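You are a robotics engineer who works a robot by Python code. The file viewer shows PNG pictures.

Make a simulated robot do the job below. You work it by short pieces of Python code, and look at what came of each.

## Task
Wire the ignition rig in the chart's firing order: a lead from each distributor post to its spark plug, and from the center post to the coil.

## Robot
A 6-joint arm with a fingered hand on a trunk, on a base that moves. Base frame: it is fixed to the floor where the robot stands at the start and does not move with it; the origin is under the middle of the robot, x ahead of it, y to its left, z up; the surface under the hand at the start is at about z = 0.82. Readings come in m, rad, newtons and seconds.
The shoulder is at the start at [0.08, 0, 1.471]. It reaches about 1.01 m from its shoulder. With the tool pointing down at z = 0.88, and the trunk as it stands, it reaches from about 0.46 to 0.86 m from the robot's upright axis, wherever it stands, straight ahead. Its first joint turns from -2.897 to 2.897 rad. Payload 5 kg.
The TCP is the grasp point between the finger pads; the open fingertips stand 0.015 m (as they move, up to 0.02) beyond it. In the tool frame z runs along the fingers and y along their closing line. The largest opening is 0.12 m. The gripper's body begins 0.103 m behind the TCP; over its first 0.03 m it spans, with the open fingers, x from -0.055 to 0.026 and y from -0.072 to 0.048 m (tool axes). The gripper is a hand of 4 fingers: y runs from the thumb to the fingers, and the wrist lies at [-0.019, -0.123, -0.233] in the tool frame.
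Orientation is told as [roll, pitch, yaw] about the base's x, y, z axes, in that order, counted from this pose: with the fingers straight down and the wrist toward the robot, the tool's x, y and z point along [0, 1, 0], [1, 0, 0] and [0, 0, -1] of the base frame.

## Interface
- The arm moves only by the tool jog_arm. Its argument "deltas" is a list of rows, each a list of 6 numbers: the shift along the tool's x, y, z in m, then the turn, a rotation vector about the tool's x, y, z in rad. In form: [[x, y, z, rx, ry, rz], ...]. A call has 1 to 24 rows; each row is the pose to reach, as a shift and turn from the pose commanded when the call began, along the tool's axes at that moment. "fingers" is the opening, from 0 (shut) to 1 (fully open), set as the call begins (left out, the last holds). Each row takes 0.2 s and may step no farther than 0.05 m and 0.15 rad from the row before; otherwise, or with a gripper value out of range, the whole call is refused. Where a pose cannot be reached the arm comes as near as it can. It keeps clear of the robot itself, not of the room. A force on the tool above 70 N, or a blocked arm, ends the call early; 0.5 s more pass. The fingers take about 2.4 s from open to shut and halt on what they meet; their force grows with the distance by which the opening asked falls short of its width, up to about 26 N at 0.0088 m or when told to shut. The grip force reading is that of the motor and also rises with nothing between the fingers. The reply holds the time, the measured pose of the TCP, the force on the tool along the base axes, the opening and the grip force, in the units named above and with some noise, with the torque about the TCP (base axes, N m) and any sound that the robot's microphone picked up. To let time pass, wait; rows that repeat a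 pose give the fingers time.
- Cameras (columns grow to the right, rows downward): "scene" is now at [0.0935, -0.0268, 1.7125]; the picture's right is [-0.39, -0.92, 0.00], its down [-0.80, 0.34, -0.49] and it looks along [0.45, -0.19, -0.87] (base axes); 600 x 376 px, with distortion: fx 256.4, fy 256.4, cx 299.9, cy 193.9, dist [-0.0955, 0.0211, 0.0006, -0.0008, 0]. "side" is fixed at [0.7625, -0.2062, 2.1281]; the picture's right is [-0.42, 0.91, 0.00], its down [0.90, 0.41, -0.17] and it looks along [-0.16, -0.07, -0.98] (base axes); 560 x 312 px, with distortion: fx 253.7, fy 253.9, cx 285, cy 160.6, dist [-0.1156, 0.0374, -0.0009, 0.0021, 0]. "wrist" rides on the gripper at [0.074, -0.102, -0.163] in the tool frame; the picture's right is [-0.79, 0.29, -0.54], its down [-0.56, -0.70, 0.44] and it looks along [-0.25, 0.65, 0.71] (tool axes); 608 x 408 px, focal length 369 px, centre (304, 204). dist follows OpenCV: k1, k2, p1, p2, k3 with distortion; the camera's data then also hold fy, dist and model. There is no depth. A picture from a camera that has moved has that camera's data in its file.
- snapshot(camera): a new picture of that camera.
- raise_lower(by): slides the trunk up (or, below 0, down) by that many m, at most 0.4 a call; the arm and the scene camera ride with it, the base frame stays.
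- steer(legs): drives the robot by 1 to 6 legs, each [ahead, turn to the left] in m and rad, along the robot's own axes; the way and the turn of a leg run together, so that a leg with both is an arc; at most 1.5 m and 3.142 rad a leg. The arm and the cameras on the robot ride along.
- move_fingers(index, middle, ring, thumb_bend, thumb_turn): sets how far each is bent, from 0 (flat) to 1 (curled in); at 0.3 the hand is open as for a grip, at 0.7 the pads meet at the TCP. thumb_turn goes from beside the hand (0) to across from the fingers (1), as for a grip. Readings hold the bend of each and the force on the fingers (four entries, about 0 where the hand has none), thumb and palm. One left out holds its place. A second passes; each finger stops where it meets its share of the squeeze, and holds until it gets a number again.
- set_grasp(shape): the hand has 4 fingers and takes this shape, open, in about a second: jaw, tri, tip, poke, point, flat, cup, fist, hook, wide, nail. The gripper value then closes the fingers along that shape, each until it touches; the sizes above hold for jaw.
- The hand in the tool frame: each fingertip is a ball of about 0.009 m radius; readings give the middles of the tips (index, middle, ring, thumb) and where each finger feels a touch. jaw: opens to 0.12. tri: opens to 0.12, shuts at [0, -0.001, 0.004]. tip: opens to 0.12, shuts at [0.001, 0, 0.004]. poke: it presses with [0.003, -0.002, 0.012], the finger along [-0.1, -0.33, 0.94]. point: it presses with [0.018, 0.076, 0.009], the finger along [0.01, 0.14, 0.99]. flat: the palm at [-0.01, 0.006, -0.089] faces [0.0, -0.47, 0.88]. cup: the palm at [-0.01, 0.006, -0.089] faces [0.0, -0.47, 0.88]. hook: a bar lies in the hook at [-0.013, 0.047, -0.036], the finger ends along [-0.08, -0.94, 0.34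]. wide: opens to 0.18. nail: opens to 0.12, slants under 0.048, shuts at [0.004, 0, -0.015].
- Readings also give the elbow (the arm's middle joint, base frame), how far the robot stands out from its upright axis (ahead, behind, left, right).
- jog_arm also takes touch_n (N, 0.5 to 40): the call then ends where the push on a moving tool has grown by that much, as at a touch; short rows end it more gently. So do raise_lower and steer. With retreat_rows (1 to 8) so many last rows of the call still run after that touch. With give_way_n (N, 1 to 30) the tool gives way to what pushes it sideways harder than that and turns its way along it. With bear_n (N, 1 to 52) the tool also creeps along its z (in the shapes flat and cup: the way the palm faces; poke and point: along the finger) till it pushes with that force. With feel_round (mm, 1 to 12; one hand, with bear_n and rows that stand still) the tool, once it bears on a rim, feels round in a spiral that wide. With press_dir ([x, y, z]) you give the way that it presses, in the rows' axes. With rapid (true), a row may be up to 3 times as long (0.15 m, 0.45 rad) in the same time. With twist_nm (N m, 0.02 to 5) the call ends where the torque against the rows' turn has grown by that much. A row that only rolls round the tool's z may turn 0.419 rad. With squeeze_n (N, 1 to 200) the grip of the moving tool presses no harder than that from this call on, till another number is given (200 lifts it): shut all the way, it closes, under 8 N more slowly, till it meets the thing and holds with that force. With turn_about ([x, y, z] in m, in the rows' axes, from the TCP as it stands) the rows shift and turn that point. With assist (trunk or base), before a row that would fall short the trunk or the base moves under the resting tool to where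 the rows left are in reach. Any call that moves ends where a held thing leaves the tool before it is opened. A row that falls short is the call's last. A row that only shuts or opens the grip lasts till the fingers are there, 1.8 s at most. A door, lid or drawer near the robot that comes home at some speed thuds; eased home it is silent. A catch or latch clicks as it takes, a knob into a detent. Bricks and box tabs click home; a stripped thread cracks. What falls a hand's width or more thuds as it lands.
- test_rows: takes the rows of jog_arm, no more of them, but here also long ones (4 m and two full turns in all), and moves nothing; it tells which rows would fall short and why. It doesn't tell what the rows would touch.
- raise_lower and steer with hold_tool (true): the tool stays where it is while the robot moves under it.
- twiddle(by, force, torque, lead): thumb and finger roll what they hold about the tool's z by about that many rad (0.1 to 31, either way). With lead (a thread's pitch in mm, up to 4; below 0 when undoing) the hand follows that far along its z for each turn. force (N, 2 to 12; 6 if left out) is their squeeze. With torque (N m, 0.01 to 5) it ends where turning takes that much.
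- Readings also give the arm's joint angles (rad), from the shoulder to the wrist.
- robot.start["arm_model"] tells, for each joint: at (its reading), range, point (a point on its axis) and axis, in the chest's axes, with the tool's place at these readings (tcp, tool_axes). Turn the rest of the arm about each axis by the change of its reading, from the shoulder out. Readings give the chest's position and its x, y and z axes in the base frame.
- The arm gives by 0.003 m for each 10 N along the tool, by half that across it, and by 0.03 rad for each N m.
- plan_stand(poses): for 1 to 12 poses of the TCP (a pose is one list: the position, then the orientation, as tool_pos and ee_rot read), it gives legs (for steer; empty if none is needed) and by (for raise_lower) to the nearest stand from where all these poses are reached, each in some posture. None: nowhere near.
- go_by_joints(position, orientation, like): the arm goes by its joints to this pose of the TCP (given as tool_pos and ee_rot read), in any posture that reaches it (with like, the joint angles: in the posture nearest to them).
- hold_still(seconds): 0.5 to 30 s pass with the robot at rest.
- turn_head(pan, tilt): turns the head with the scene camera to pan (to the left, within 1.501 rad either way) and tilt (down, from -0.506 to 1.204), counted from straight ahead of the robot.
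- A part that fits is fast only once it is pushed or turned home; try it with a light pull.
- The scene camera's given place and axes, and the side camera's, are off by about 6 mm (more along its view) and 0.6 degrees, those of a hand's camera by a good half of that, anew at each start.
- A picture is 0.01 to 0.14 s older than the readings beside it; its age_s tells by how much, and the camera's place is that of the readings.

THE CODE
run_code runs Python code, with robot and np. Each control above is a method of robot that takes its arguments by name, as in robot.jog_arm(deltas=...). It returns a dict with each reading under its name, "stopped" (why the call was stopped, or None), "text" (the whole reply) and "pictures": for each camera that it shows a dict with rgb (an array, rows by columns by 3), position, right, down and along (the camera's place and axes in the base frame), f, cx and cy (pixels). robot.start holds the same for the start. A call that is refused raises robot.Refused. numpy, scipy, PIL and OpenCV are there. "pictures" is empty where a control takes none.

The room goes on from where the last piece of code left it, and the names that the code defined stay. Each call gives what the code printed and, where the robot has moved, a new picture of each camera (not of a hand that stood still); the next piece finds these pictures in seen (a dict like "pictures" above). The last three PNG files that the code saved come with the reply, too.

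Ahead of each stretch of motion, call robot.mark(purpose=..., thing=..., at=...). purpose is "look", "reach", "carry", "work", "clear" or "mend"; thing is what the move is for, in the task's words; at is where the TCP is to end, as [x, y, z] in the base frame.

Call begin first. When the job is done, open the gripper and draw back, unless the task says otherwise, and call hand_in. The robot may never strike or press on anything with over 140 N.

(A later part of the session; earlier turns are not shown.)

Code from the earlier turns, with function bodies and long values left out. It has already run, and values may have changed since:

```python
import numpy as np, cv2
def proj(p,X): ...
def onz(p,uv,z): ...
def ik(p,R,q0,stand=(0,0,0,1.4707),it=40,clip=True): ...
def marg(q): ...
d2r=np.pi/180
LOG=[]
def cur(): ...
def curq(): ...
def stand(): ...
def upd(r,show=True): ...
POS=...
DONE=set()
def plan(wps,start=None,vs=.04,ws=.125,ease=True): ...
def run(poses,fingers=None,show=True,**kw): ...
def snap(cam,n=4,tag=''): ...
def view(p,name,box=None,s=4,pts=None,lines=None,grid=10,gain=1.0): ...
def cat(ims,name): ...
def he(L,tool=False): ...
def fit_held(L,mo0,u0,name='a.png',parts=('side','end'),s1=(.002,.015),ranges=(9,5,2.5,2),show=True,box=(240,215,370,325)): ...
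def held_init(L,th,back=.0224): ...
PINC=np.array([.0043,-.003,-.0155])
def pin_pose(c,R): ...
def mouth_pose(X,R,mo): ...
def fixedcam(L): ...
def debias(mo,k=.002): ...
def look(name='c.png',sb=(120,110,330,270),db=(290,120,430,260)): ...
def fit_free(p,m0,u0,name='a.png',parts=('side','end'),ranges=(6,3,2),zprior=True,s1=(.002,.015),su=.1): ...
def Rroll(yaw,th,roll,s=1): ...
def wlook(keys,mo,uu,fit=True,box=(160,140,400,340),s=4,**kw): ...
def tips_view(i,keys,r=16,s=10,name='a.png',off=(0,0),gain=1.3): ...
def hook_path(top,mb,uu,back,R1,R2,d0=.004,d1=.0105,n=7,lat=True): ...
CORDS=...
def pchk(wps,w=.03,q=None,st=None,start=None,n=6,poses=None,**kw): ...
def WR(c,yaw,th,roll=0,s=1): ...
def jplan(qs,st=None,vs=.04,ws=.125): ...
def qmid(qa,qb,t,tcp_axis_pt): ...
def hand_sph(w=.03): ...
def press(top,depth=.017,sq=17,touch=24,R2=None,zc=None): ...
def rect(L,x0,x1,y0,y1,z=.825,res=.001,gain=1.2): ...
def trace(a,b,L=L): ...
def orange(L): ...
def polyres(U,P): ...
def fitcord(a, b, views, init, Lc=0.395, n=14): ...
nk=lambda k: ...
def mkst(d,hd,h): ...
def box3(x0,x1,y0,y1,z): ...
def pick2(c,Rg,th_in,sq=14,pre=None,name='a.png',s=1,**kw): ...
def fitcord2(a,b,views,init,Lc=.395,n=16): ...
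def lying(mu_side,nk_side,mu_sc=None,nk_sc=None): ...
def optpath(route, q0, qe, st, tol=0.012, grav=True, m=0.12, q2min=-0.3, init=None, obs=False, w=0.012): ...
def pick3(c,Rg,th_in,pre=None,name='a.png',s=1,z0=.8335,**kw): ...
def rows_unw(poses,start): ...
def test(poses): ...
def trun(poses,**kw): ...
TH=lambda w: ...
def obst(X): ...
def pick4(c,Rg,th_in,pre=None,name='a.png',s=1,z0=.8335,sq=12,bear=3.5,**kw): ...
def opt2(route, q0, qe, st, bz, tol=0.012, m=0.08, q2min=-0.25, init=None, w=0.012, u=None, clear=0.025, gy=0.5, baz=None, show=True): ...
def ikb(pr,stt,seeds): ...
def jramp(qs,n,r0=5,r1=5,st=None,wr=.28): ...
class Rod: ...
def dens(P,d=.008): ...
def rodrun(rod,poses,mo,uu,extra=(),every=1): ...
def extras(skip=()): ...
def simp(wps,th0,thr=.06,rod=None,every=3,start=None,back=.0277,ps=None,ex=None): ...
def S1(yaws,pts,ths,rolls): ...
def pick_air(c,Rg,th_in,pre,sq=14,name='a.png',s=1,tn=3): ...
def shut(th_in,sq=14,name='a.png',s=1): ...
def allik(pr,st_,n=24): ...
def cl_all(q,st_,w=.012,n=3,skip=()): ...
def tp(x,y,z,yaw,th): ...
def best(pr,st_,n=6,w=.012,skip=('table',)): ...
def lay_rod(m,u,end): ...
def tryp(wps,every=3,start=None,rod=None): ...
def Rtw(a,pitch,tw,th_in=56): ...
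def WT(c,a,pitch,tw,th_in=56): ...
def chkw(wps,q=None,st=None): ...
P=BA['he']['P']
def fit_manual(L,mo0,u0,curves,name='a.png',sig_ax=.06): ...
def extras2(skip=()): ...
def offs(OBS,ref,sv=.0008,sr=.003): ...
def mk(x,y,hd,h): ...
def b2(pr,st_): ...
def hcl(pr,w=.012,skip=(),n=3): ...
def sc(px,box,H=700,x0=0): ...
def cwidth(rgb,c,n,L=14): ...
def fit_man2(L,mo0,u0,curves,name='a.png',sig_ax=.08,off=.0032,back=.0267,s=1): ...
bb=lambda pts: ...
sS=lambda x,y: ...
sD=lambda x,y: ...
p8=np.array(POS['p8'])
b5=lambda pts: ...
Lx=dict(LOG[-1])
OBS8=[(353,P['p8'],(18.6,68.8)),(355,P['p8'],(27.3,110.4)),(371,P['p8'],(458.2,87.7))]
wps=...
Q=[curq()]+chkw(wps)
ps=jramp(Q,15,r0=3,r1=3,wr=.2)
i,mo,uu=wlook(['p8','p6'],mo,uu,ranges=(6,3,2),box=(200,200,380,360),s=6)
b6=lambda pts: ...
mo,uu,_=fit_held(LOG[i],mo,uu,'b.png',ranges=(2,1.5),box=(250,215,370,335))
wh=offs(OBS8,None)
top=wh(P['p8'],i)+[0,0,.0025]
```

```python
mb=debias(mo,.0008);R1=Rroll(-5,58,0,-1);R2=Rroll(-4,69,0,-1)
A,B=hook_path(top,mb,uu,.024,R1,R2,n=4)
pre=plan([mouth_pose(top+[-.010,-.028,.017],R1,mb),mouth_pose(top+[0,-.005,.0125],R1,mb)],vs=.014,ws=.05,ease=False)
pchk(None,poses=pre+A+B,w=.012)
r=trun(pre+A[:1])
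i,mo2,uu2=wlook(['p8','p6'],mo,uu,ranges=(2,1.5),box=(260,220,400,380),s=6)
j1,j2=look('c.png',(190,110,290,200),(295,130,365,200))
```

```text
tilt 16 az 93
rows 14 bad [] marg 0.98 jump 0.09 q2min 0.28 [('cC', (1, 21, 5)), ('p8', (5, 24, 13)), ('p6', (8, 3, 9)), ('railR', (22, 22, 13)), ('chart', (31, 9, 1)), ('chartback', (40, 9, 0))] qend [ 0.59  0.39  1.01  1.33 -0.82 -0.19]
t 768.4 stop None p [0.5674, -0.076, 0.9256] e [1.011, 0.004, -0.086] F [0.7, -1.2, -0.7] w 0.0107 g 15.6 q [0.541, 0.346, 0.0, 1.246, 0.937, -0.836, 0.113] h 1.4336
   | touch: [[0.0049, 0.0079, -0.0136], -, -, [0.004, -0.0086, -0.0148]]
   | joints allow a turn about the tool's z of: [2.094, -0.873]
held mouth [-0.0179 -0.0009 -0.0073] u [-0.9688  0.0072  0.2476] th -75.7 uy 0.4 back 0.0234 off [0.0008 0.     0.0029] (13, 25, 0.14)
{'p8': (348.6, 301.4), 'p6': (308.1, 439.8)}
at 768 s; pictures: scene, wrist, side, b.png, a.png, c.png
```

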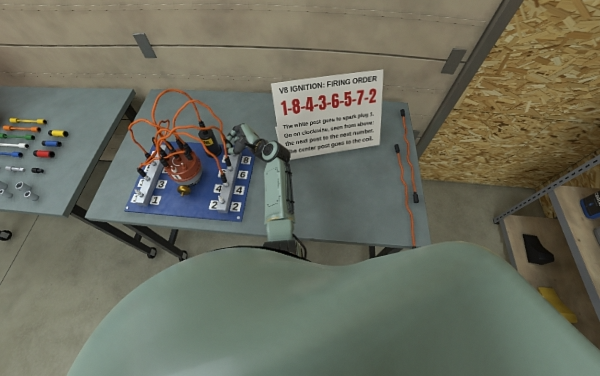

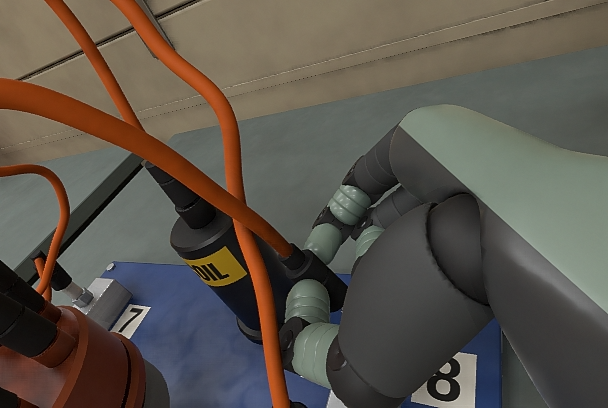

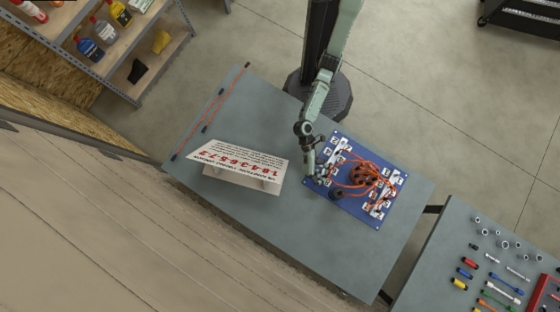

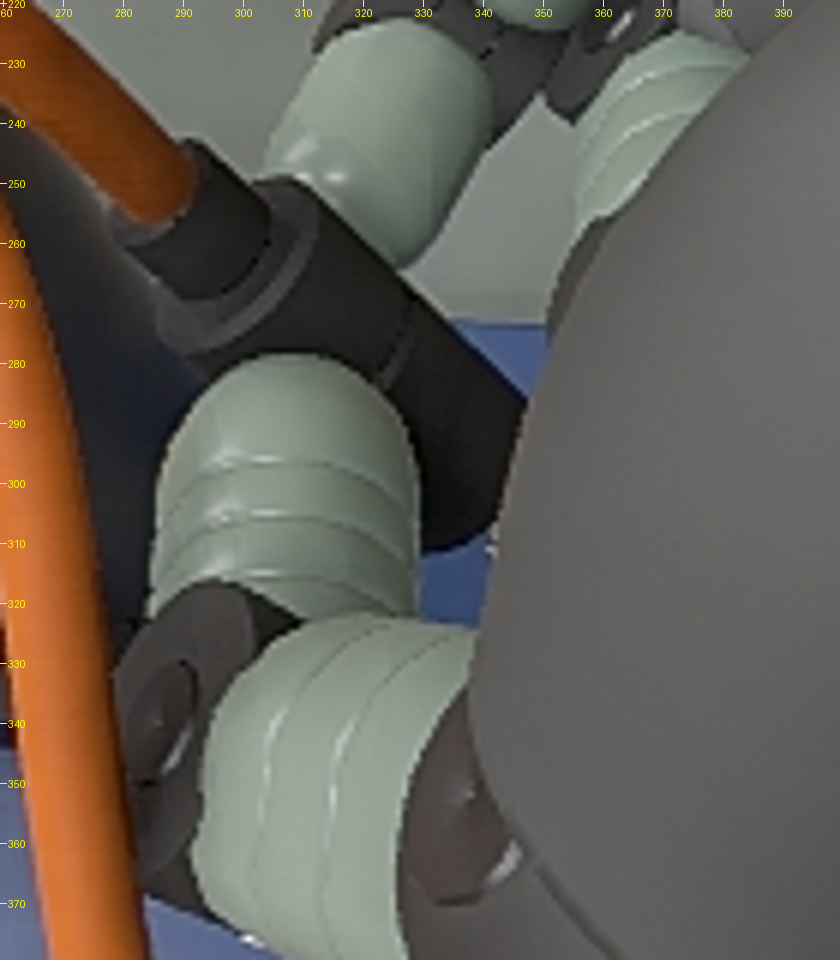

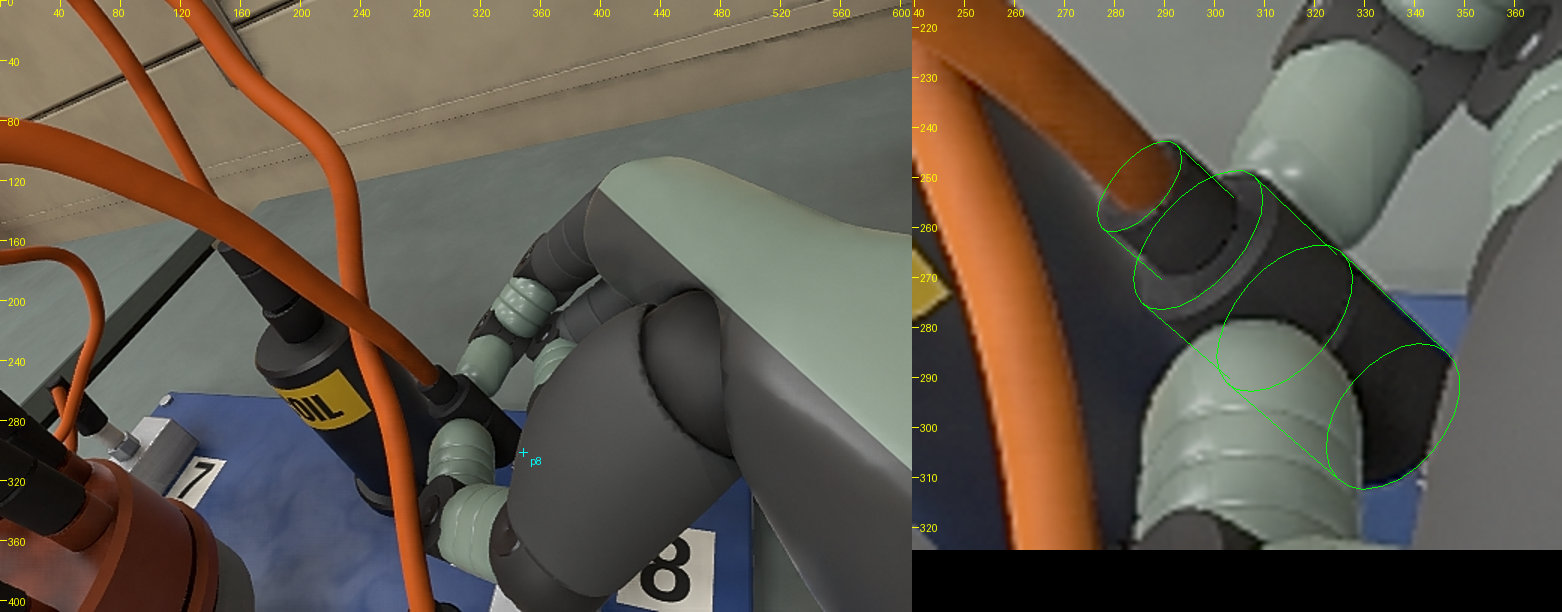

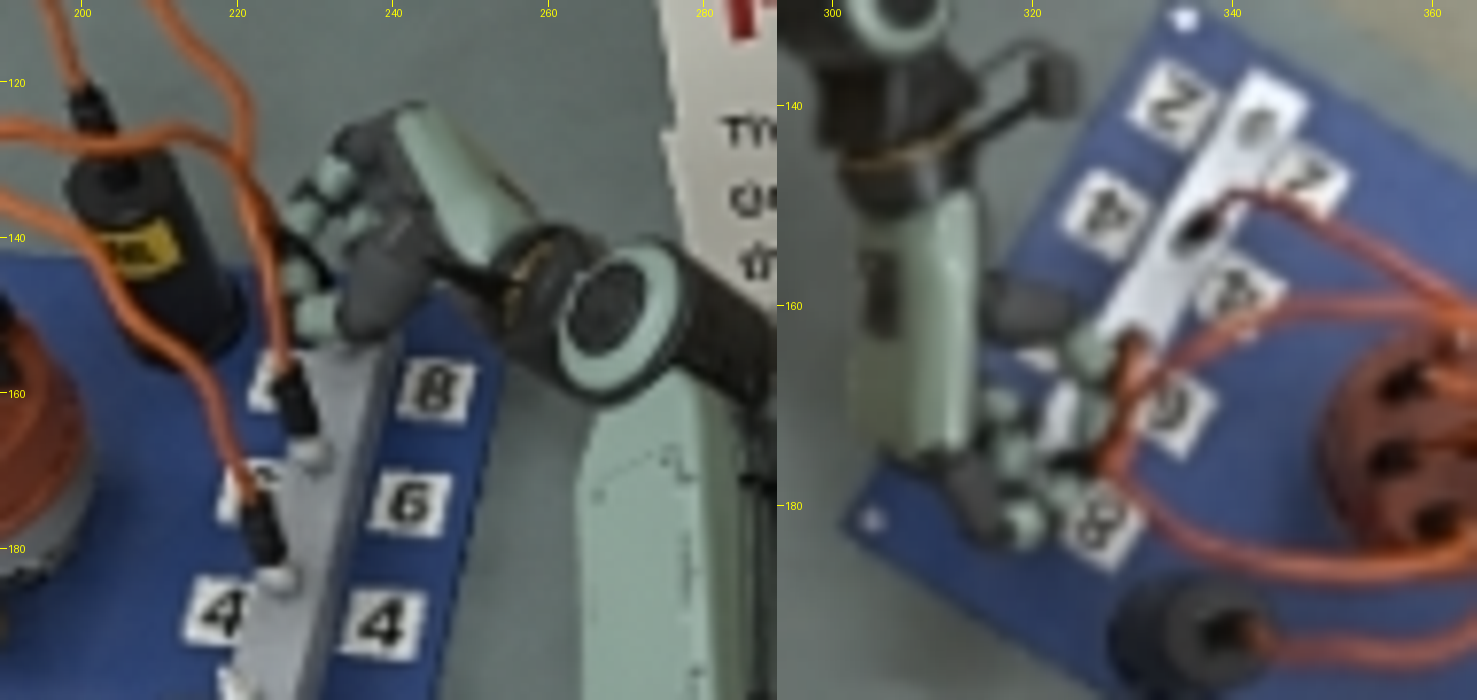

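```python
p,R=cur();print('mouth-top',p+R@mb-top,p+R@debias(mo2,.0008)-top)
mb=debias((mo+mo2)/2,.0008);uu=(uu+uu2)/np.linalg.norm(uu+uu2)
A,B=hook_path(top,mb,uu,.0237,R1,R2,n=4)
robot.mark(purpose='work',thing='boot onto spark plug 8',at=B[-1][0].tolist())
r=trun(A[1:]+B,touch_n=7)
i=snap('wrist',2);view(LOG[i]['p'],'b.png',(260,220,400,380),6,gain=1.4)
p,R=cur();print('mouth-top',p+R@mb-top)
```

```text
mouth-top [0.0002 0.0043 0.008 ] [-0.0006  0.0038  0.0087]
tilt 17 az 89
t 770.4 stop None p [0.566, -0.0847, 0.9107] e [1.209, -0.001, -0.065] F [-1.6, 0.4, 2.2] w 0.01 g 16.0 q [0.595, 0.387, 0.0, 1.009, 1.344, -0.826, -0.204] h 1.4336
   | touch: [[0.0069, 0.0064, -0.0128], -, -, [0.0044, -0.0084, -0.0148]]
   | joints allow a turn about the tool's z of: [1.92, -0.524]
mouth-top [-0.0011 -0.0023 -0.0094]
at 770 s; pictures: scene, wrist, side, b.png
```

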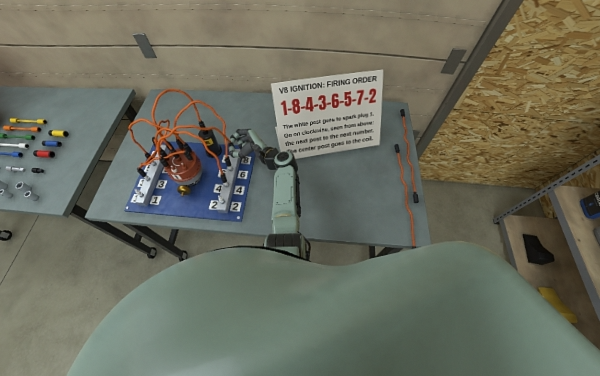

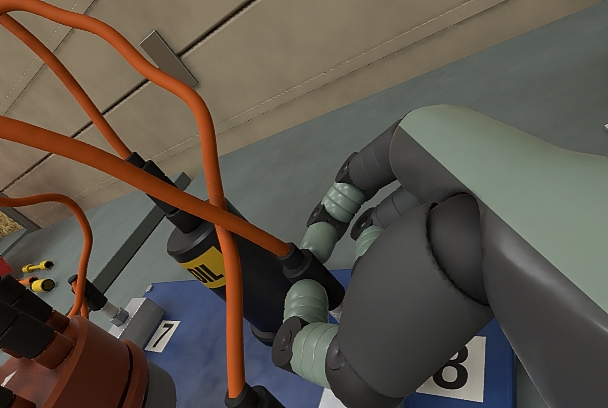

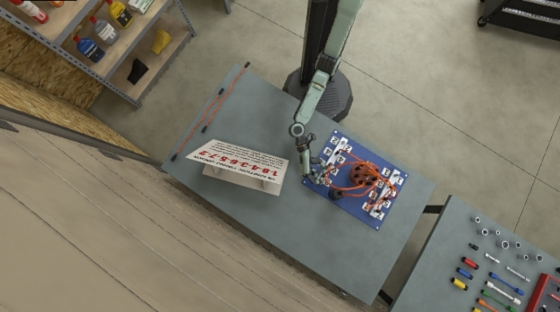

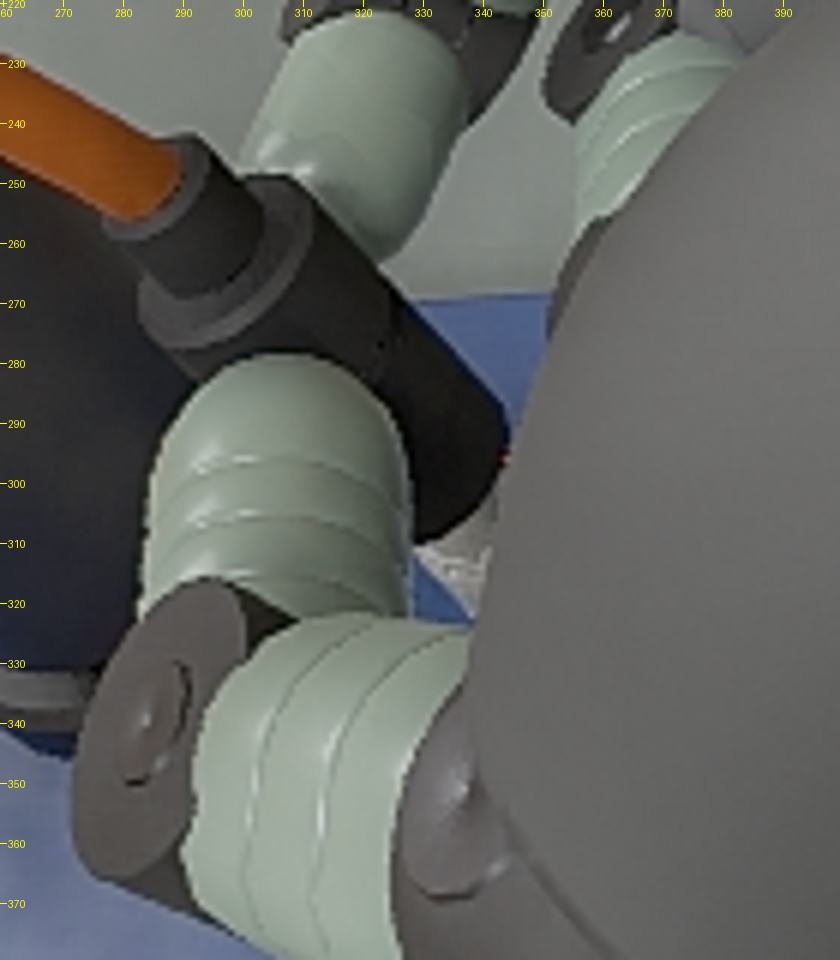

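```python
r=press(top+[.0005,-.001,0],depth=.0145,sq=21)
i=snap('wrist',2);view(LOG[i]['p'],'b.png',(260,220,400,380),6,gain=1.4)
p,R=cur();t=np.array(r['fingertips']);print('pinch-top',p+R@((t[0]+t[3])/2)-top)
```

```text
pinch-top [-0.0022 -0.0009  0.0149]
rows 6 bad [] marg 0.89 jump 0.02 q2min 0.39 [('p8', (-2, 24, 4)), ('p6', (12, 3, 5)), ('railR', (13, 22, 5))] qend [ 0.59  0.41  0.93  1.39 -0.81 -0.28]
t 771.9 stop None p [0.5688, -0.0836, 0.9017] e [1.211, -0.004, -0.065] F [-3.8, 1.0, 12.3] w 0.0113 g 21.1 q [0.593, 0.408, 0.0, 0.941, 1.388, -0.815, -0.267] h 1.4348
   | touch: [[0.0053, 0.007, -0.0131], -, -, [0.0051, -0.0096, -0.0139]]
   | joints allow a turn about the tool's z of: [1.745, -0.349]
   | heard: snap
pinch-top [-0.     -0.0007  0.0064]
at 772 s; pictures: scene, wrist, side, b.png
```

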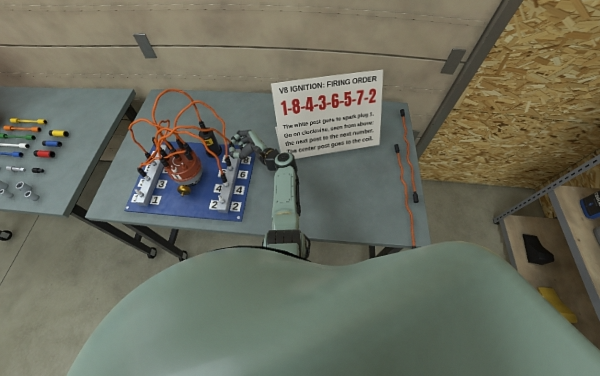

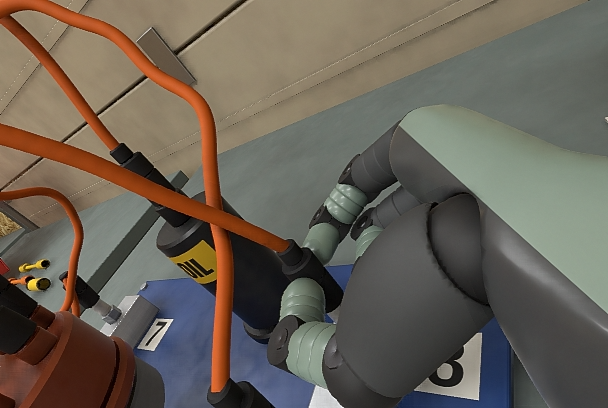

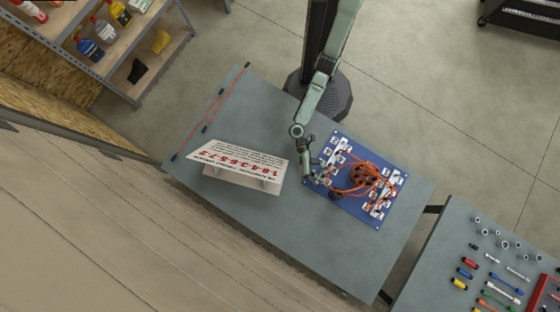

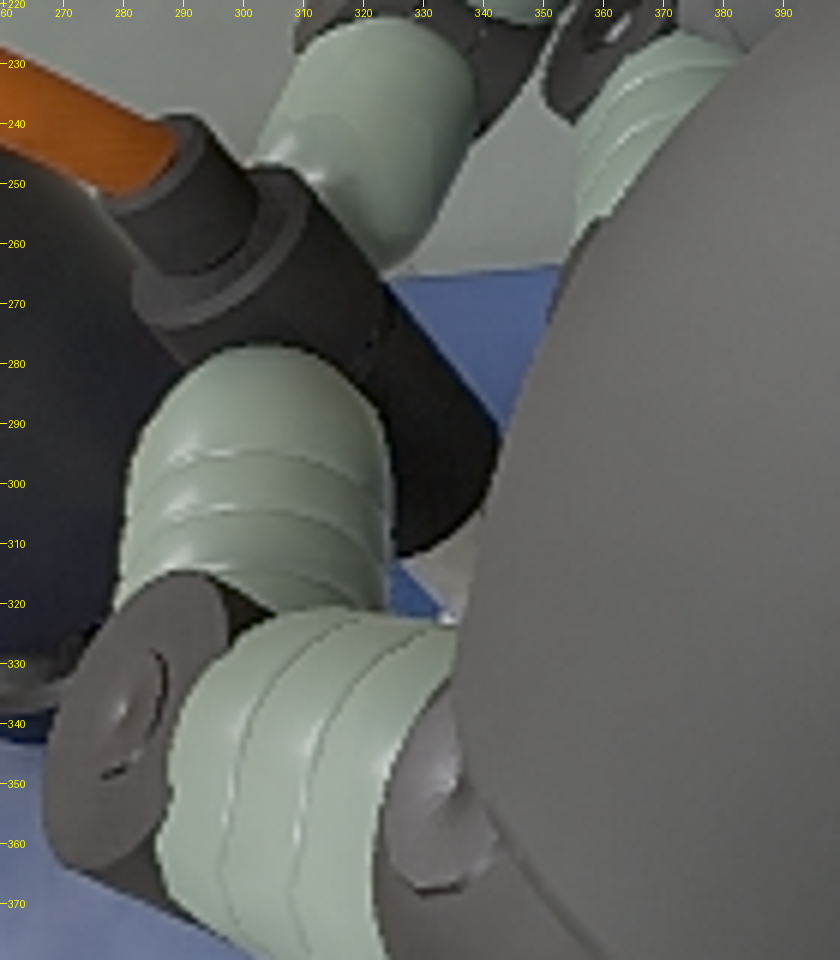

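```python
DONE.add('p8');p,R=cur();c0=p+R@PINC
wps=[WR(c0+[-.003,-.018,.008],-5,66,0,-1),WR([.545,-.145,.935],-7,58,0,-1),WR([.50,-.185,.945],-8,40,0,-1)]
robot.mark(purpose='clear',thing='boot on spark plug 8',at=wps[-1][0].tolist())
r=run([(p+[-.001,0,.0025],R),(p+[-.001,0,.004],R),(p+[-.001,-.001,.005],R)],fingers=.18)
ps=plan(wps,vs=.018,ws=.08);pchk(None,poses=ps,w=.022)
r=trun(ps)
j1,j2=look('c.png',(120,80,280,230),(290,120,420,230))
```

```text
t 773.1 stop None p [0.5671, -0.0847, 0.9003] e [1.208, 0.001, -0.065] F [-0.5, 0.3, 0.1] w 0.0205 g 0.0 q [0.595, 0.4, 0.0, 0.96, 1.374, -0.819, -0.248] h 1.4354
   | joints allow a turn about the tool's z of: [1.92, -0.349]
rows 9 bad [] marg 0.9 jump 0.12 q2min 0.18 [('p8', (-1, 24, 0)), ('p6', (14, 3, 0)), ('chart', (18, 9, 2)), ('cC', (21, 3, 0)), ('railR', (27, 22, 0)), ('chartback', (28, 9, 2))] qend [ 0.65  0.18  1.66  0.56 -1.11  0.25]
t 775.4 stop None p [0.5045, -0.1782, 0.93] e [0.7, -0.001, -0.145] F [0.2, -0.7, -0.3] w 0.0221 g 0.1 q [0.649, 0.176, 0.0, 1.67, 0.552, -1.105, 0.26] h 1.4355
   | joints allow a turn about the tool's z of: [1.745, -1.92]
at 775 s; pictures: scene, wrist, side, c.png
```

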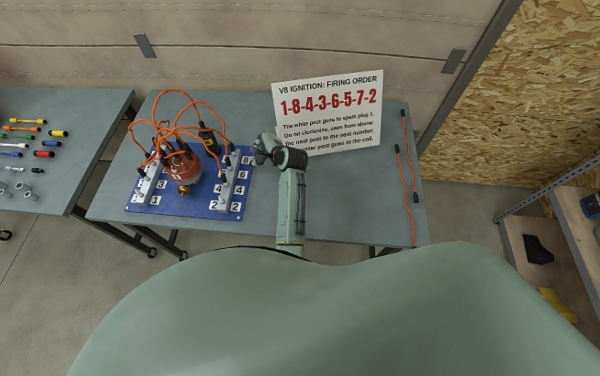

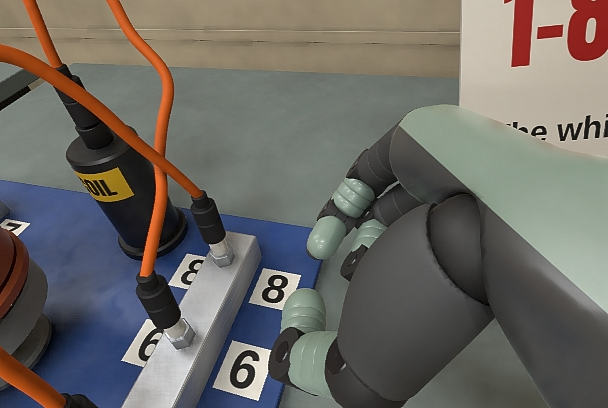

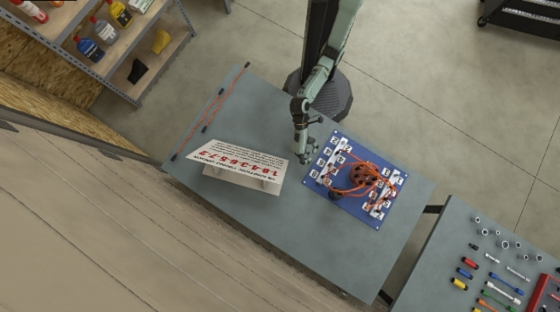

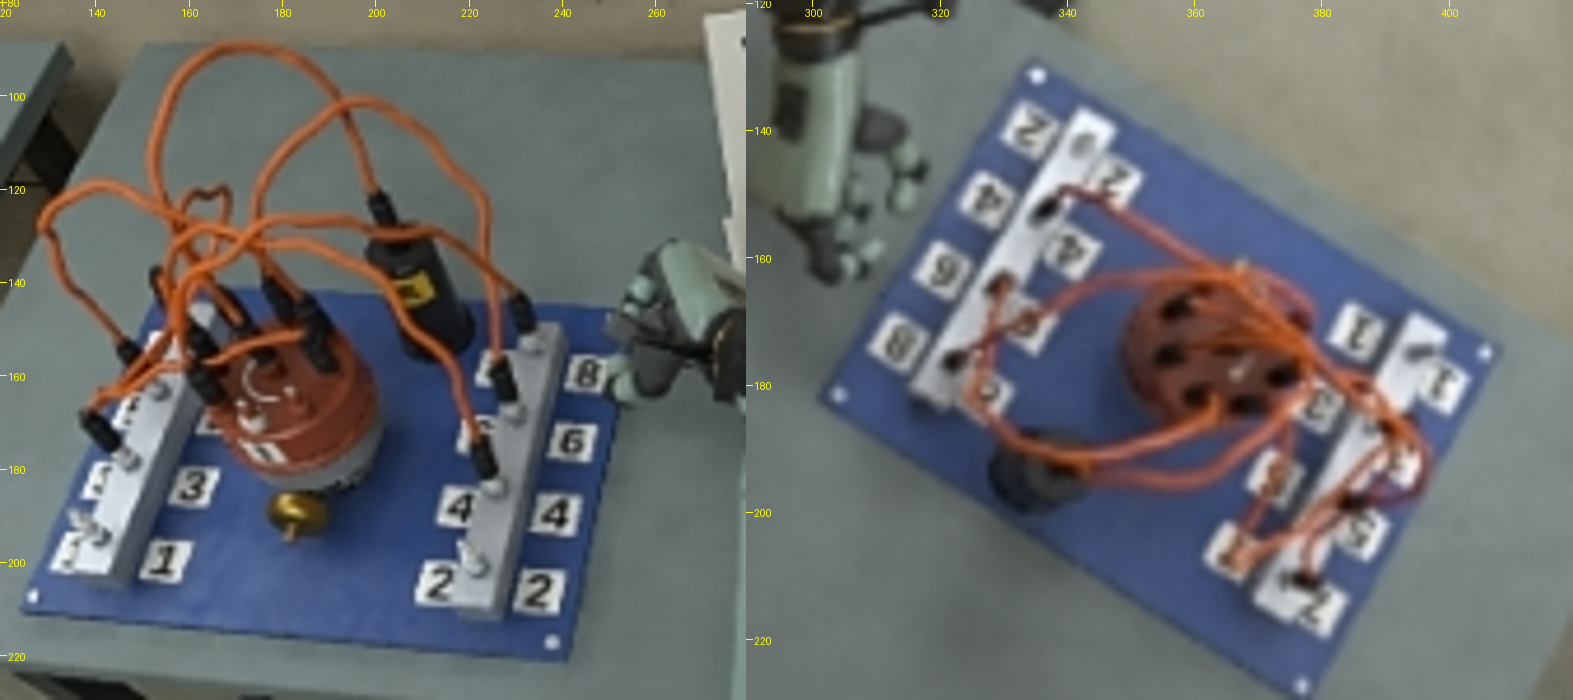

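```python
S,D=fixedcam(LOG[j1]),fixedcam(LOG[j2]);sb=(120,80,280,230);db=(290,120,420,230)
fS=lambda L:[sc(u,sb) for u in L];fD=lambda L:[sc(u,db,x0=746) for u in L]
XE=fitcord2(nk('d8'),nk('p8'),[(S,fS([(178,310),(190,275),(230,250),(265,222),(320,220),(380,232),(430,232),(480,262)]),.003),(D,fD([(1305,300),(1270,275),(1230,270),(1170,275),(1100,285),(1050,312),(1000,345)]),.003)],[[.448,.10,1.06],[.455,.05,1.11],[.48,-.02,1.09],[.53,-.08,1.0]])
XI=fitcord2(nk('d4'),nk('p4'),[(S,fS([(175,255),(195,230),(240,235),(310,246),(370,275),(400,325),(440,358),(465,410)]),.003),(D,fD([(1260,298),(1220,265),(1150,228),(1080,190)]),.004)],CORDS['I'][1:-1])
XC=fitcord2(nk('d6'),nk('p6'),[(S,fS([(258,210),(275,160),(320,115),(360,100),(420,130),(470,185),(488,225),(495,320)]),.003),(D,fD([(1200,418),(1130,447),(1060,455),(1005,432),(975,385),(990,330)]),.003)],CORDS['C'][1:-1])
CORDS.update(E=XE,I=XI,C=XC);print(XE.round(3));print(XI.round(3))
a=view(LOG[j1]['p'],None,sb,4.6,grid=20,lines=[proj(S,X_) for X_ in (XE,XI,XC)]);b=view(LOG[j2]['p'],None,db,6.3,grid=20,lines=[proj(D,X_) for X_ in (XE,XI,XC)]);cat([a,b],'a.png')
print(np.round(CORDS['A'],3))
```

```text
cost 10.5
cost 10.5
cost 11.8
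[[ 0.455  0.112  1.009]
 [ 0.456  0.104  1.035]
 [ 0.456  0.095  1.06 ]
 [ 0.457  0.081  1.083]
 [ 0.46   0.062  1.101]
 [ 0.467  0.038  1.112]
 [ 0.478  0.015  1.115]
 [ 0.489 -0.008  1.107]
 [ 0.499 -0.028  1.091]
 [ 0.51  -0.044  1.073]
 [ 0.524 -0.057  1.053]
 [ 0.538 -0.066  1.032]
 [ 0.548 -0.073  1.008]
 [ 0.557 -0.08   0.983]
 [ 0.563 -0.088  0.957]
 [ 0.568 -0.096  0.932]]
[[ 0.489  0.121  1.009]
 [ 0.491  0.114  1.035]
 [ 0.491  0.106  1.06 ]
 [ 0.491  0.093  1.084]
 [ 0.488  0.074  1.102]
 [ 0.481  0.051  1.112]
 [ 0.474  0.026  1.114]
 [ 0.47  -0.     1.11 ]
 [ 0.465 -0.024  1.099]
 [ 0.458 -0.043  1.082]
 [ 0.448 -0.055  1.061]
 [ 0.441 -0.066  1.037]
 [ 0.437 -0.074  1.012]
 [ 0.434 -0.077  0.985]
 [ 0.431 -0.077  0.959]
 [ 0.43  -0.076  0.932]]
[[0.47  0.235 0.932]
 [0.494 0.225 0.926]
 [0.517 0.214 0.92 ]
 [0.541 0.203 0.915]
 [0.565 0.191 0.914]
 [0.587 0.178 0.919]
 [0.605 0.163 0.93 ]
 [0.618 0.147 0.947]
 [0.624 0.133 0.968]
 [0.623 0.122 0.992]
 [0.613 0.115 1.015]
 [0.596 0.114 1.034]
 [0.573 0.116 1.047]
 [0.549 0.12  1.047]
 [0.53  0.114 1.03 ]
 [0.519 0.103 1.009]]
at 775 s; pictures: a.png
```

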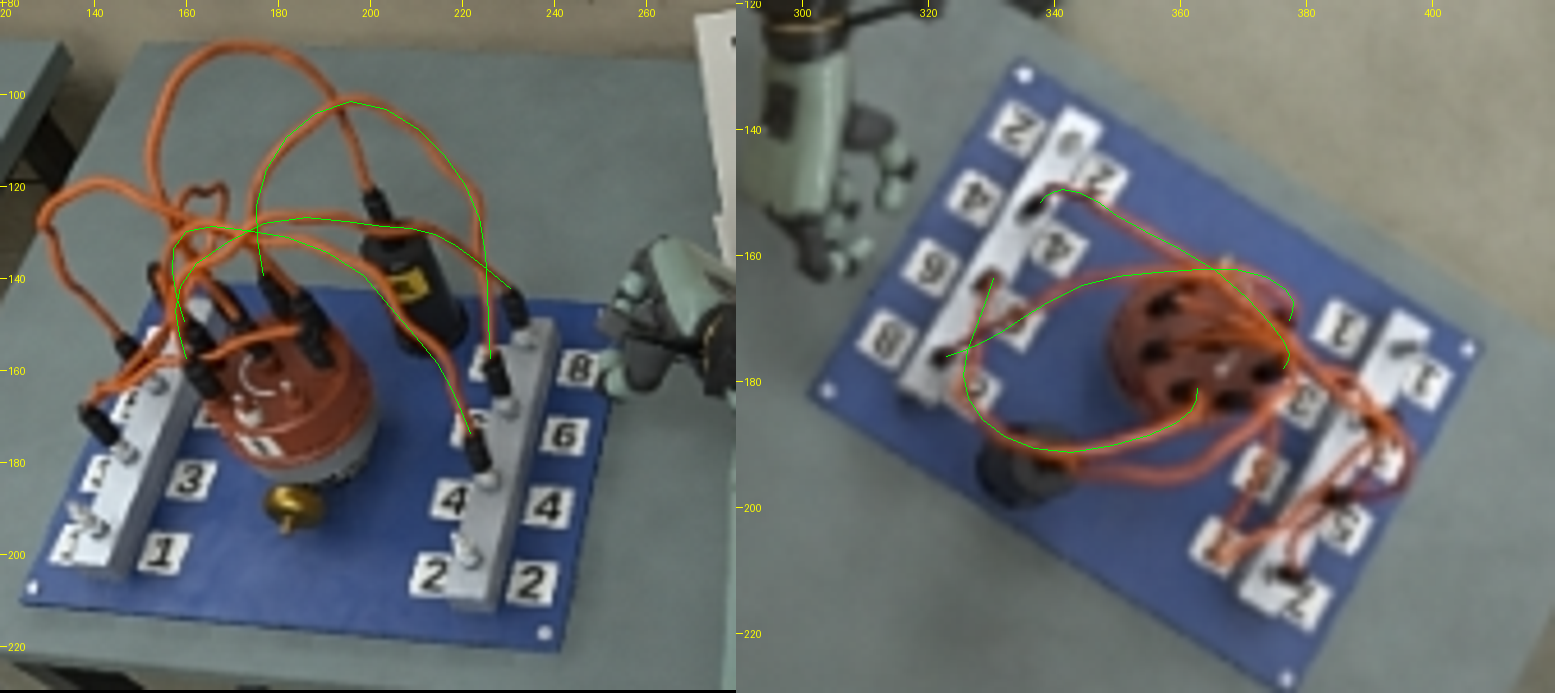

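```python
st0=stand();st1=(*st0[:3],1.39)
def scan(key,s,yaws,ths,extra=(),z=.009,w=.012,st_=st1,n=3,skip=()):
    add=[k for k in extra if k not in DONE];DONE.update(add)
    for yaw in yaws:
        o=[]
        for th_ in ths:
            pr=WR(np.array(POS[key])+[0,0,z],yaw,th_,0,s);qs=[x for x in allik(pr,st_,6) if x[2]>.3 and abs(x[3])<2.3 and x[4]<.2]
            if qs:q=max(qs,key=marg);o.append('%d m%.2f q2%.2f %s'%(th_,marg(q),q[1],[(k,v[0]) for k,v in cl_all(q,st_,w,n,skip=(key,)+tuple(skip))]))
            else:o.append('%d -'%th_)
        print(key,s,yaw,' | '.join(o))
    for k in add:DONE.discard(k)
scan('d1',1,(62,72,82,92),(58,70))
scan('d1',1,(72,82,92),(58,70),extra=['d2'])
scan('d2',1,(105,115,125,135),(58,70),extra=['d1'])
scan('d2',1,(95,105,115,125),(58,70))
scan('d2',-1,(-75,-65,-55,-45),(58,70),extra=['d1'])
scan('p1',1,(60,80,100,120),(50,65))
scan('p1',-1,(-90,-70,-50,-30),(50,70))
scan('p2',1,(50,70,90,110),(50,65))
scan('p2',-1,(-110,-80,-50,-20,0),(50,70))
```

```text
d1 1 62 58 m0.81 q20.28 [('d8', -13), ('cE', -7), ('cD', 5)] | 70 m0.87 q20.24 [('d8', -5), ('cE', 1), ('cD', 5)]
d1 1 72 58 m0.74 q20.24 [('d8', -8), ('cE', -2), ('cD', 8)] | 70 m0.78 q20.18 [('d8', -1), ('cD', 7), ('cE', 7)]
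d1 1 82 58 m0.70 q20.21 [('d8', -3), ('cE', 2), ('d2', 10)] | 70 m0.73 q20.14 [('d8', 4), ('cD', 9), ('d2', 10)]
d1 1 92 58 m0.69 q20.20 [('d8', 3), ('d2', 7), ('cE', 7)] | 70 m0.71 q20.12 [('d8', 5), ('d2', 7), ('cD', 12)]
d1 1 72 58 m0.74 q20.24 [('d8', -8), ('cE', -2), ('d2', 4)] | 70 m0.78 q20.18 [('d8', -1), ('d2', 5), ('cD', 7)]
d1 1 82 58 m0.70 q20.21 [('d8', -3), ('d2', 0), ('cE', 2)] | 70 m0.73 q20.14 [('d2', 1), ('d8', 4), ('cD', 9)]
d1 1 92 58 m0.69 q20.20 [('d2', -5), ('d8', 3), ('cE', 7)] | 70 -
d2 1 105 58 m0.70 q20.21 [('d1', -14), ('d7', 9), ('cE', 12)] | 70 m0.70 q20.12 [('d1', -6), ('d7', 9), ('cD', 17)]
d2 1 115 58 m0.76 q20.25 [('d1', -10), ('d7', 5), ('cD', 12)] | 70 m0.76 q20.16 [('d1', -2), ('d7', 6), ('cD', 14)]
d2 1 125 58 m0.67 q20.31 [('d1', -4), ('d7', 1), ('cD', 8)] | 70 m0.63 q20.23 [('d7', 2), ('d1', 3), ('cD', 10)]
d2 1 135 58 m0.53 q20.38 [('d7', -4), ('cI', -4), ('d1', 2)] | 70 m0.51 q20.31 [('d7', -3), ('cI', 0), ('d1', 5)]
d2 1 95 58 m0.66 q20.18 [('d1', 4), ('cE', 8), ('d7', 12)] | 70 m0.67 q20.10 [('d1', 3), ('d7', 12), ('cD', 16)]
d2 1 105 58 m0.70 q20.21 [('d1', 6), ('d7', 9), ('cE', 12)] | 70 m0.70 q20.12 [('d1', 5), ('d7', 9), ('cD', 17)]
d2 1 115 58 - | 70 m0.76 q20.16 [('d7', 6), ('d1', 8), ('cD', 14)]
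d2 1 125 58 m0.67 q20.31 [('d7', 1), ('cD', 8), ('d1', 11)] | 70 m0.63 q20.23 [('d7', 2), ('d1', 10), ('cD', 10)]
d2 -1 -75 58 m0.47 q20.35 [('d1', -9), ('d7', 7), ('cD', 15)] | 70 m0.34 q20.30 [('d1', -8), ('d7', 7), ('cap', 15)]
d2 -1 -65 58 m0.63 q20.26 [('d1', -4), ('d7', 5), ('cD', 14)] | 70 m0.46 q20.21 [('d1', -4), ('d7', 5), ('cD', 13)]
d2 -1 -55 58 m0.79 q20.19 [('d1', 0), ('d7', 3), ('cD', 11)] | 70 m0.59 q20.13 [('d1', 1), ('d7', 4), ('cap', 11)]
d2 -1 -45 58 m0.73 q20.13 [('d7', -1), ('d1', 5), ('cD', 7)] | 70 m0.78 q20.07 [('d7', 0), ('d1', 5), ('cD', 8)]
p1 1 60 50 m0.99 q20.55 [('railL', 41), ('p3', 42), ('cA', 52)] | 65 m0.98 q20.56 [('railL', 41), ('p3', 47), ('cA', 54)]
p1 1 80 50 m1.18 q20.44 [('railL', 41), ('p3', 52), ('cA', 59)] | 65 m1.26 q20.39 [('railL', 41), ('p3', 52), ('cA', 59)]
p1 1 100 50 m1.15 q20.40 [('railL', 41), ('p3', 49), ('cA', 55)] | 65 m1.15 q20.32 [('railL', 41), ('p3', 50), ('cA', 56)]
p1 1 120 50 m1.06 q20.44 [('railL', 41), ('p3', 42), ('cD', 45)] | 65 m0.87 q20.34 [('railL', 41), ('p3', 43), ('brass', 43)]
p1 -1 -90 50 - | 70 -
p1 -1 -70 50 m0.18 q20.81 [('railL', 38), ('p3', 45), ('cA', 51)] | 70 -
p1 -1 -50 50 m0.60 q20.53 [('cD', 34), ('p3', 40), ('railL', 42)] | 70 m0.10 q20.47 [('railL', 26), ('p3', 41), ('brass', 41)]
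p1 -1 -30 50 m1.00 q20.38 [('cD', 16), ('p3', 27), ('cA', 32)] | 70 m0.43 q20.30 [('brass', 14), ('railL', 26), ('cD', 26)]
p2 1 50 50 m0.55 q2-0.06 [('p4', 36), ('cI', 40), ('railR', 41)] | 65 m0.65 q2-0.09 [('railR', 41), ('p4', 45), ('cI', 52)]
p2 1 70 50 m0.47 q2-0.14 [('railR', 41), ('p4', 48), ('cI', 51)] | 65 m0.53 q2-0.21 [('railR', 41), ('p4', 49), ('cI', 56)]
p2 1 90 50 m0.48 q2-0.13 [('railR', 41), ('p4', 52), ('cI', 58)] | 65 m0.51 q2-0.24 [('railR', 41), ('p4', 52), ('cI', 58)]
p2 1 110 50 m0.57 q2-0.04 [('railR', 41), ('p4', 47), ('cI', 53)] | 65 m0.59 q2-0.15 [('railR', 41), ('p4', 47), ('cI', 54)]
p2 -1 -110 50 - | 70 -
p2 -1 -80 50 - | 70 m0.18 q2-0.01 [('railR', 18), ('board', 47), ('p4', 47)]
p2 -1 -50 50 m0.55 q2-0.17 [('p4', 40), ('railR', 42), ('cI', 45)] | 70 m0.48 q2-0.26 [('railR', 26), ('p4', 41), ('board', 47)]
p2 -1 -20 50 m0.51 q2-0.21 [('p4', 21), ('cI', 25), ('railR', 39)] | 70 m0.67 q2-0.27 [('p4', 22), ('railR', 24), ('cI', 28)]
p2 -1 0 50 m0.60 q2-0.11 [('p4', 5), ('cI', 6), ('railR', 33)] | 70 m0.79 q2-0.13 [('p4', 8), ('cI', 12), ('railR', 16)]
at 775 s; pictures: none, as the robot has not moved
```

```python
a=view(LOG[j1]['p'],None,(380,105,425,215),7,grid=10,gain=1.3);b=view(LOG[j2]['p'],None,(165,80,235,170),8,grid=10,gain=1.3);cat([a,b],'a.png')
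```

```text
at 775 s; pictures: a.png
```

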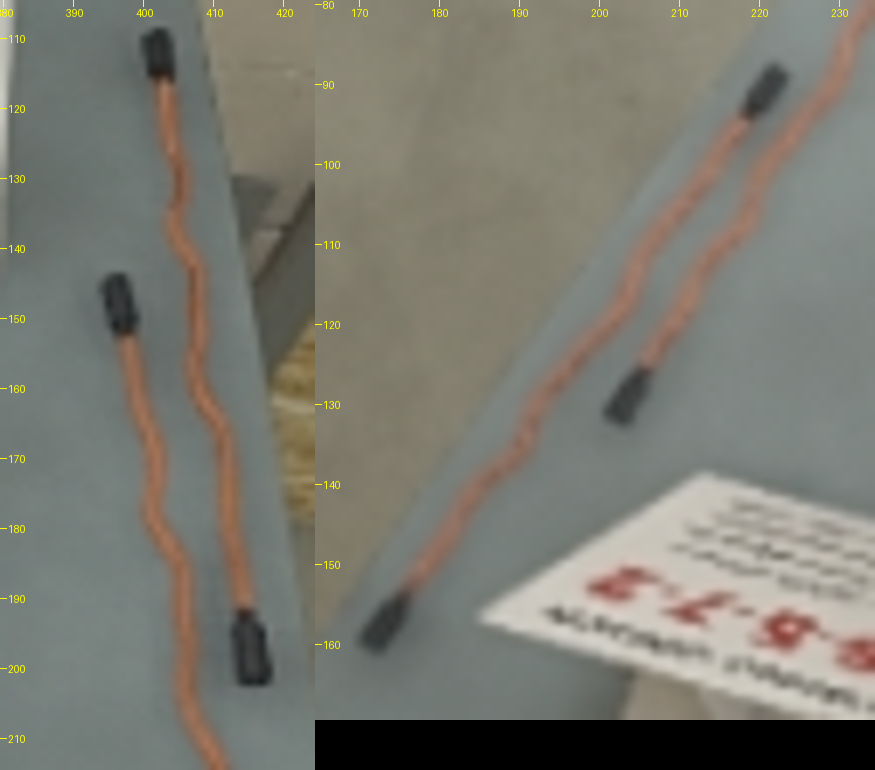

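```python
sS=lambda x,y:(380+x/7-.5,105+y/7-.5);sD=lambda x,y:(165+(x-315)/8-.5,80+y/8-.5)
mF,uF=lying(sD(617,420),sD(643,368),sS(114,274),sS(126,336));cF=mF-.027*uF;azF=np.arctan2(uF[1],uF[0])/d2r;print(cF)
cGs=np.array([onz(S,sS(*u),.824) for u in [(243,605),(230,520),(226,430),(196,385),(197,270),(176,225),(180,170),(165,85)]]);print(cGs.round(3))
for h in (1.435,1.40,1.38,1.36):
    st_=(*st0[:3],h);pr=WR(np.r_[cF[:2],.831],azF-90,-32,4);q,e=ik(*pr,[1.1,.65,.77,-.56,-.72,1.57],st_);print(h,q.round(2),round(e,4),cl_all(q,st_,.03,2,skip=('table',)))
```

```text
[ 0.6089 -0.7659  0.829 ] az -2 len 0.043
[ 0.5819 -0.7649  0.829 ]
[[ 0.386 -0.788  0.824]
 [ 0.44  -0.795  0.824]
 [ 0.501 -0.809  0.824]
 [ 0.534 -0.799  0.824]
 [ 0.62  -0.823  0.824]
 [ 0.656 -0.819  0.824]
 [ 0.701 -0.834  0.824]
 [ 0.775 -0.843  0.824]]
1.435 [ 1.14  1.08  0.03 -1.2  -0.21  2.25] 0.0577 [('chart', (42, 3)), ('chartback', (55, 3))]
1.4 [ 1.14  0.91  0.21 -0.89 -0.45  1.9 ] 0.0112 [('chart', (30, 3)), ('chartback', (73, 3))]
1.38 [ 1.14  0.81  0.48 -0.7  -0.57  1.68] 0.0 [('chart', (30, 3)), ('chartback', (73, 3))]
1.36 [ 1.14  0.76  0.64 -0.61 -0.66  1.56] 0.0 [('chart', (30, 3)), ('chartback', (73, 3))]
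at 775 s; pictures: none, as the robot has not moved
```

```python
wps=[WR([.455,-.27,.965],-20,-34,0),WR([.46,-.46,.965],-54,-32,0),WR([.52,-.68,.945],-86,-32,2),WR(np.r_[cF[:2]-[.004,0],.937],azF-90,-32,4)]
Q=[curq()]+chkw(wps);ps=jramp(Q,20,r0=3,r1=4,wr=.3);qe=pchk(None,poses=ps,w=.03)
print(cl_all(qe,(*st0[:3],1.36),.03,3))
robot.mark(purpose='reach',thing='boot of the lead for plug 1',at=WR(cF,azF-90,-32,4)[0].tolist())
r=trun(ps,fingers=.24)
r=upd(robot.raise_lower(by=-.075))
i=snap('wrist',2);pw=he(LOG[i])
mF,uF=fit_free(pw,mF+[.0005,-.002,0],uF,'b.png',ranges=(9,5,3,2))
```

```text
[ 0.76  0.06  1.93  0.37 -1.22  0.38] 0.0 yaw -20 gy 0.00 [('chartback', (107, 0)), ('chart', (110, 1)), ('table', (132, 22))]
[ 0.97  0.08  1.91  0.05 -1.17  0.75] 0.0 yaw -54 gy 0.00 [('table', (134, 22)), ('chartback', (145, 24)), ('chart', (147, 24))]
[ 1.11  0.41  1.37 -0.34 -0.99  1.22] 0.0 yaw -86 gy 0.03 [('table', (115, 22)), ('chartback', (123, 24)), ('chart', (124, 24))]
[ 1.14  0.71  0.82 -0.52 -0.77  1.45] 0.0 yaw -92 gy 0.07 [('chartback', (84, 3)), ('chart', (86, 3)), ('table', (107, 25))]
max step 0.039 0.122
rows 20 bad [] marg 0.64 jump 0.16 q2min 0.06 [('chart', (67, 22, 0)), ('chartback', (72, 22, 0)), ('p6', (90, 25, 0)), ('p8', (92, 24, 0)), ('cC', (92, 24, 0)), ('cE', (95, 24, 0))] qend [ 1.14  0.71  0.82 -0.52 -0.77  1.45]
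[('table', (31, 25)), ('chart', (46, 3)), ('chartback', (77, 3))]
t 779.7 stop None p [0.5849, -0.7706, 0.9228] e [0.564, -0.069, -1.601] F [0.7, -0.1, 0.7] w 0.0288 g 0.0 q [1.141, 0.71, 0.0, 0.824, -0.511, -0.766, 1.44] h 1.4355
   | joints allow a turn about the tool's z of: [0.524, -0.524]
t 781.2 stop None p [0.5835, -0.7704, 0.8487] e [0.562, -0.071, -1.609] F [-1.2, 0.7, -0.3] w 0.0288 g 0.0 q [1.14, 0.712, 0.0, 0.824, -0.522, -0.773, 1.454] h 1.36
mouth [ 0.6068 -0.7687  0.8286] az -5.5 pitch 3.1 (24, 25, 0.21)
at 781 s; pictures: scene, wrist, side, b.png
```

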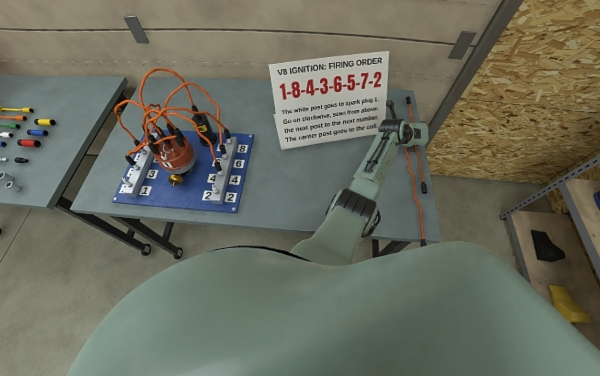

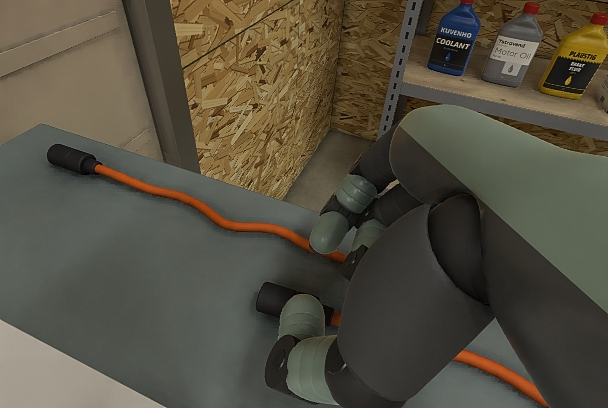

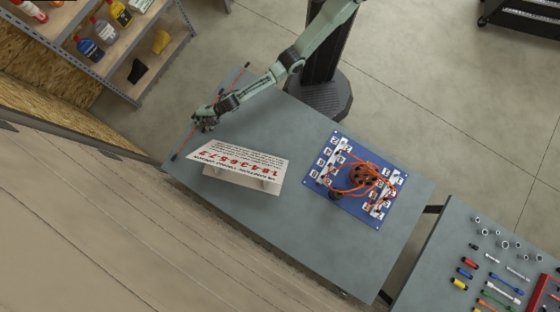

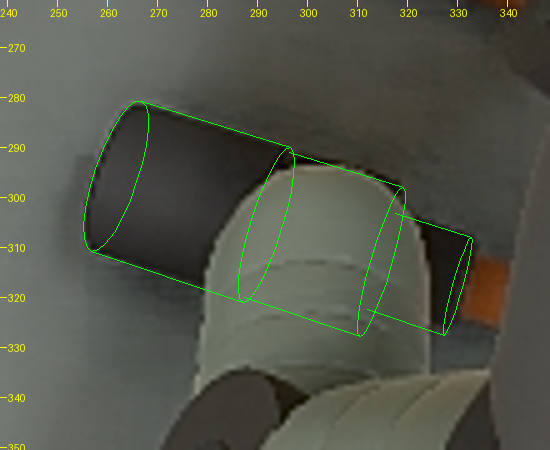

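```python
cF=mF-.026*uF;azF=np.arctan2(uF[1],uF[0])/d2r;Rg=Rroll(azF-90,-31,5)
r=run(plan([pin_pose(np.r_[cF[:2],.8375],Rg)],vs=.012,ws=.06,ease=False),show=False)
r=run([pin_pose(np.r_[cF[:2],z],Rg) for z in (.8345,.832,.8295,.827,.825)],touch_n=3.5)
p,R=cur();t=p+np.array(r['fingertips'])@R.T;print(t[[0,3]].round(4),cF)
```

```text
t 783.7 stop stopped in row 5: the force on the tool changed by as much as was asked; the commanded pose now lies on the row's line, as far along as the tool got p [0.5853, -0.7702, 0.818] e [0.538, -0.083, -1.67] F [0.7, 0.6, 1.6] w 0.0291 g 0.1 q [1.114, 0.78, 0.0, 0.604, -0.705, -0.714, 1.682] h 1.3599
   | touch: [-, -, -, [-0.0034, -0.0267, -0.0066]]
   | joints allow a turn about the tool's z of: [0.175, -0.524]
   | stopped in row 5: the force on the tool changed by as much as was asked; the commanded pose now lies on the row's line, as far along as the tool got
[[ 0.5781 -0.7923  0.8339]
 [ 0.5807 -0.7439  0.8317]] [ 0.581  -0.7662  0.83  ]
at 784 s; pictures: scene, wrist, side
```

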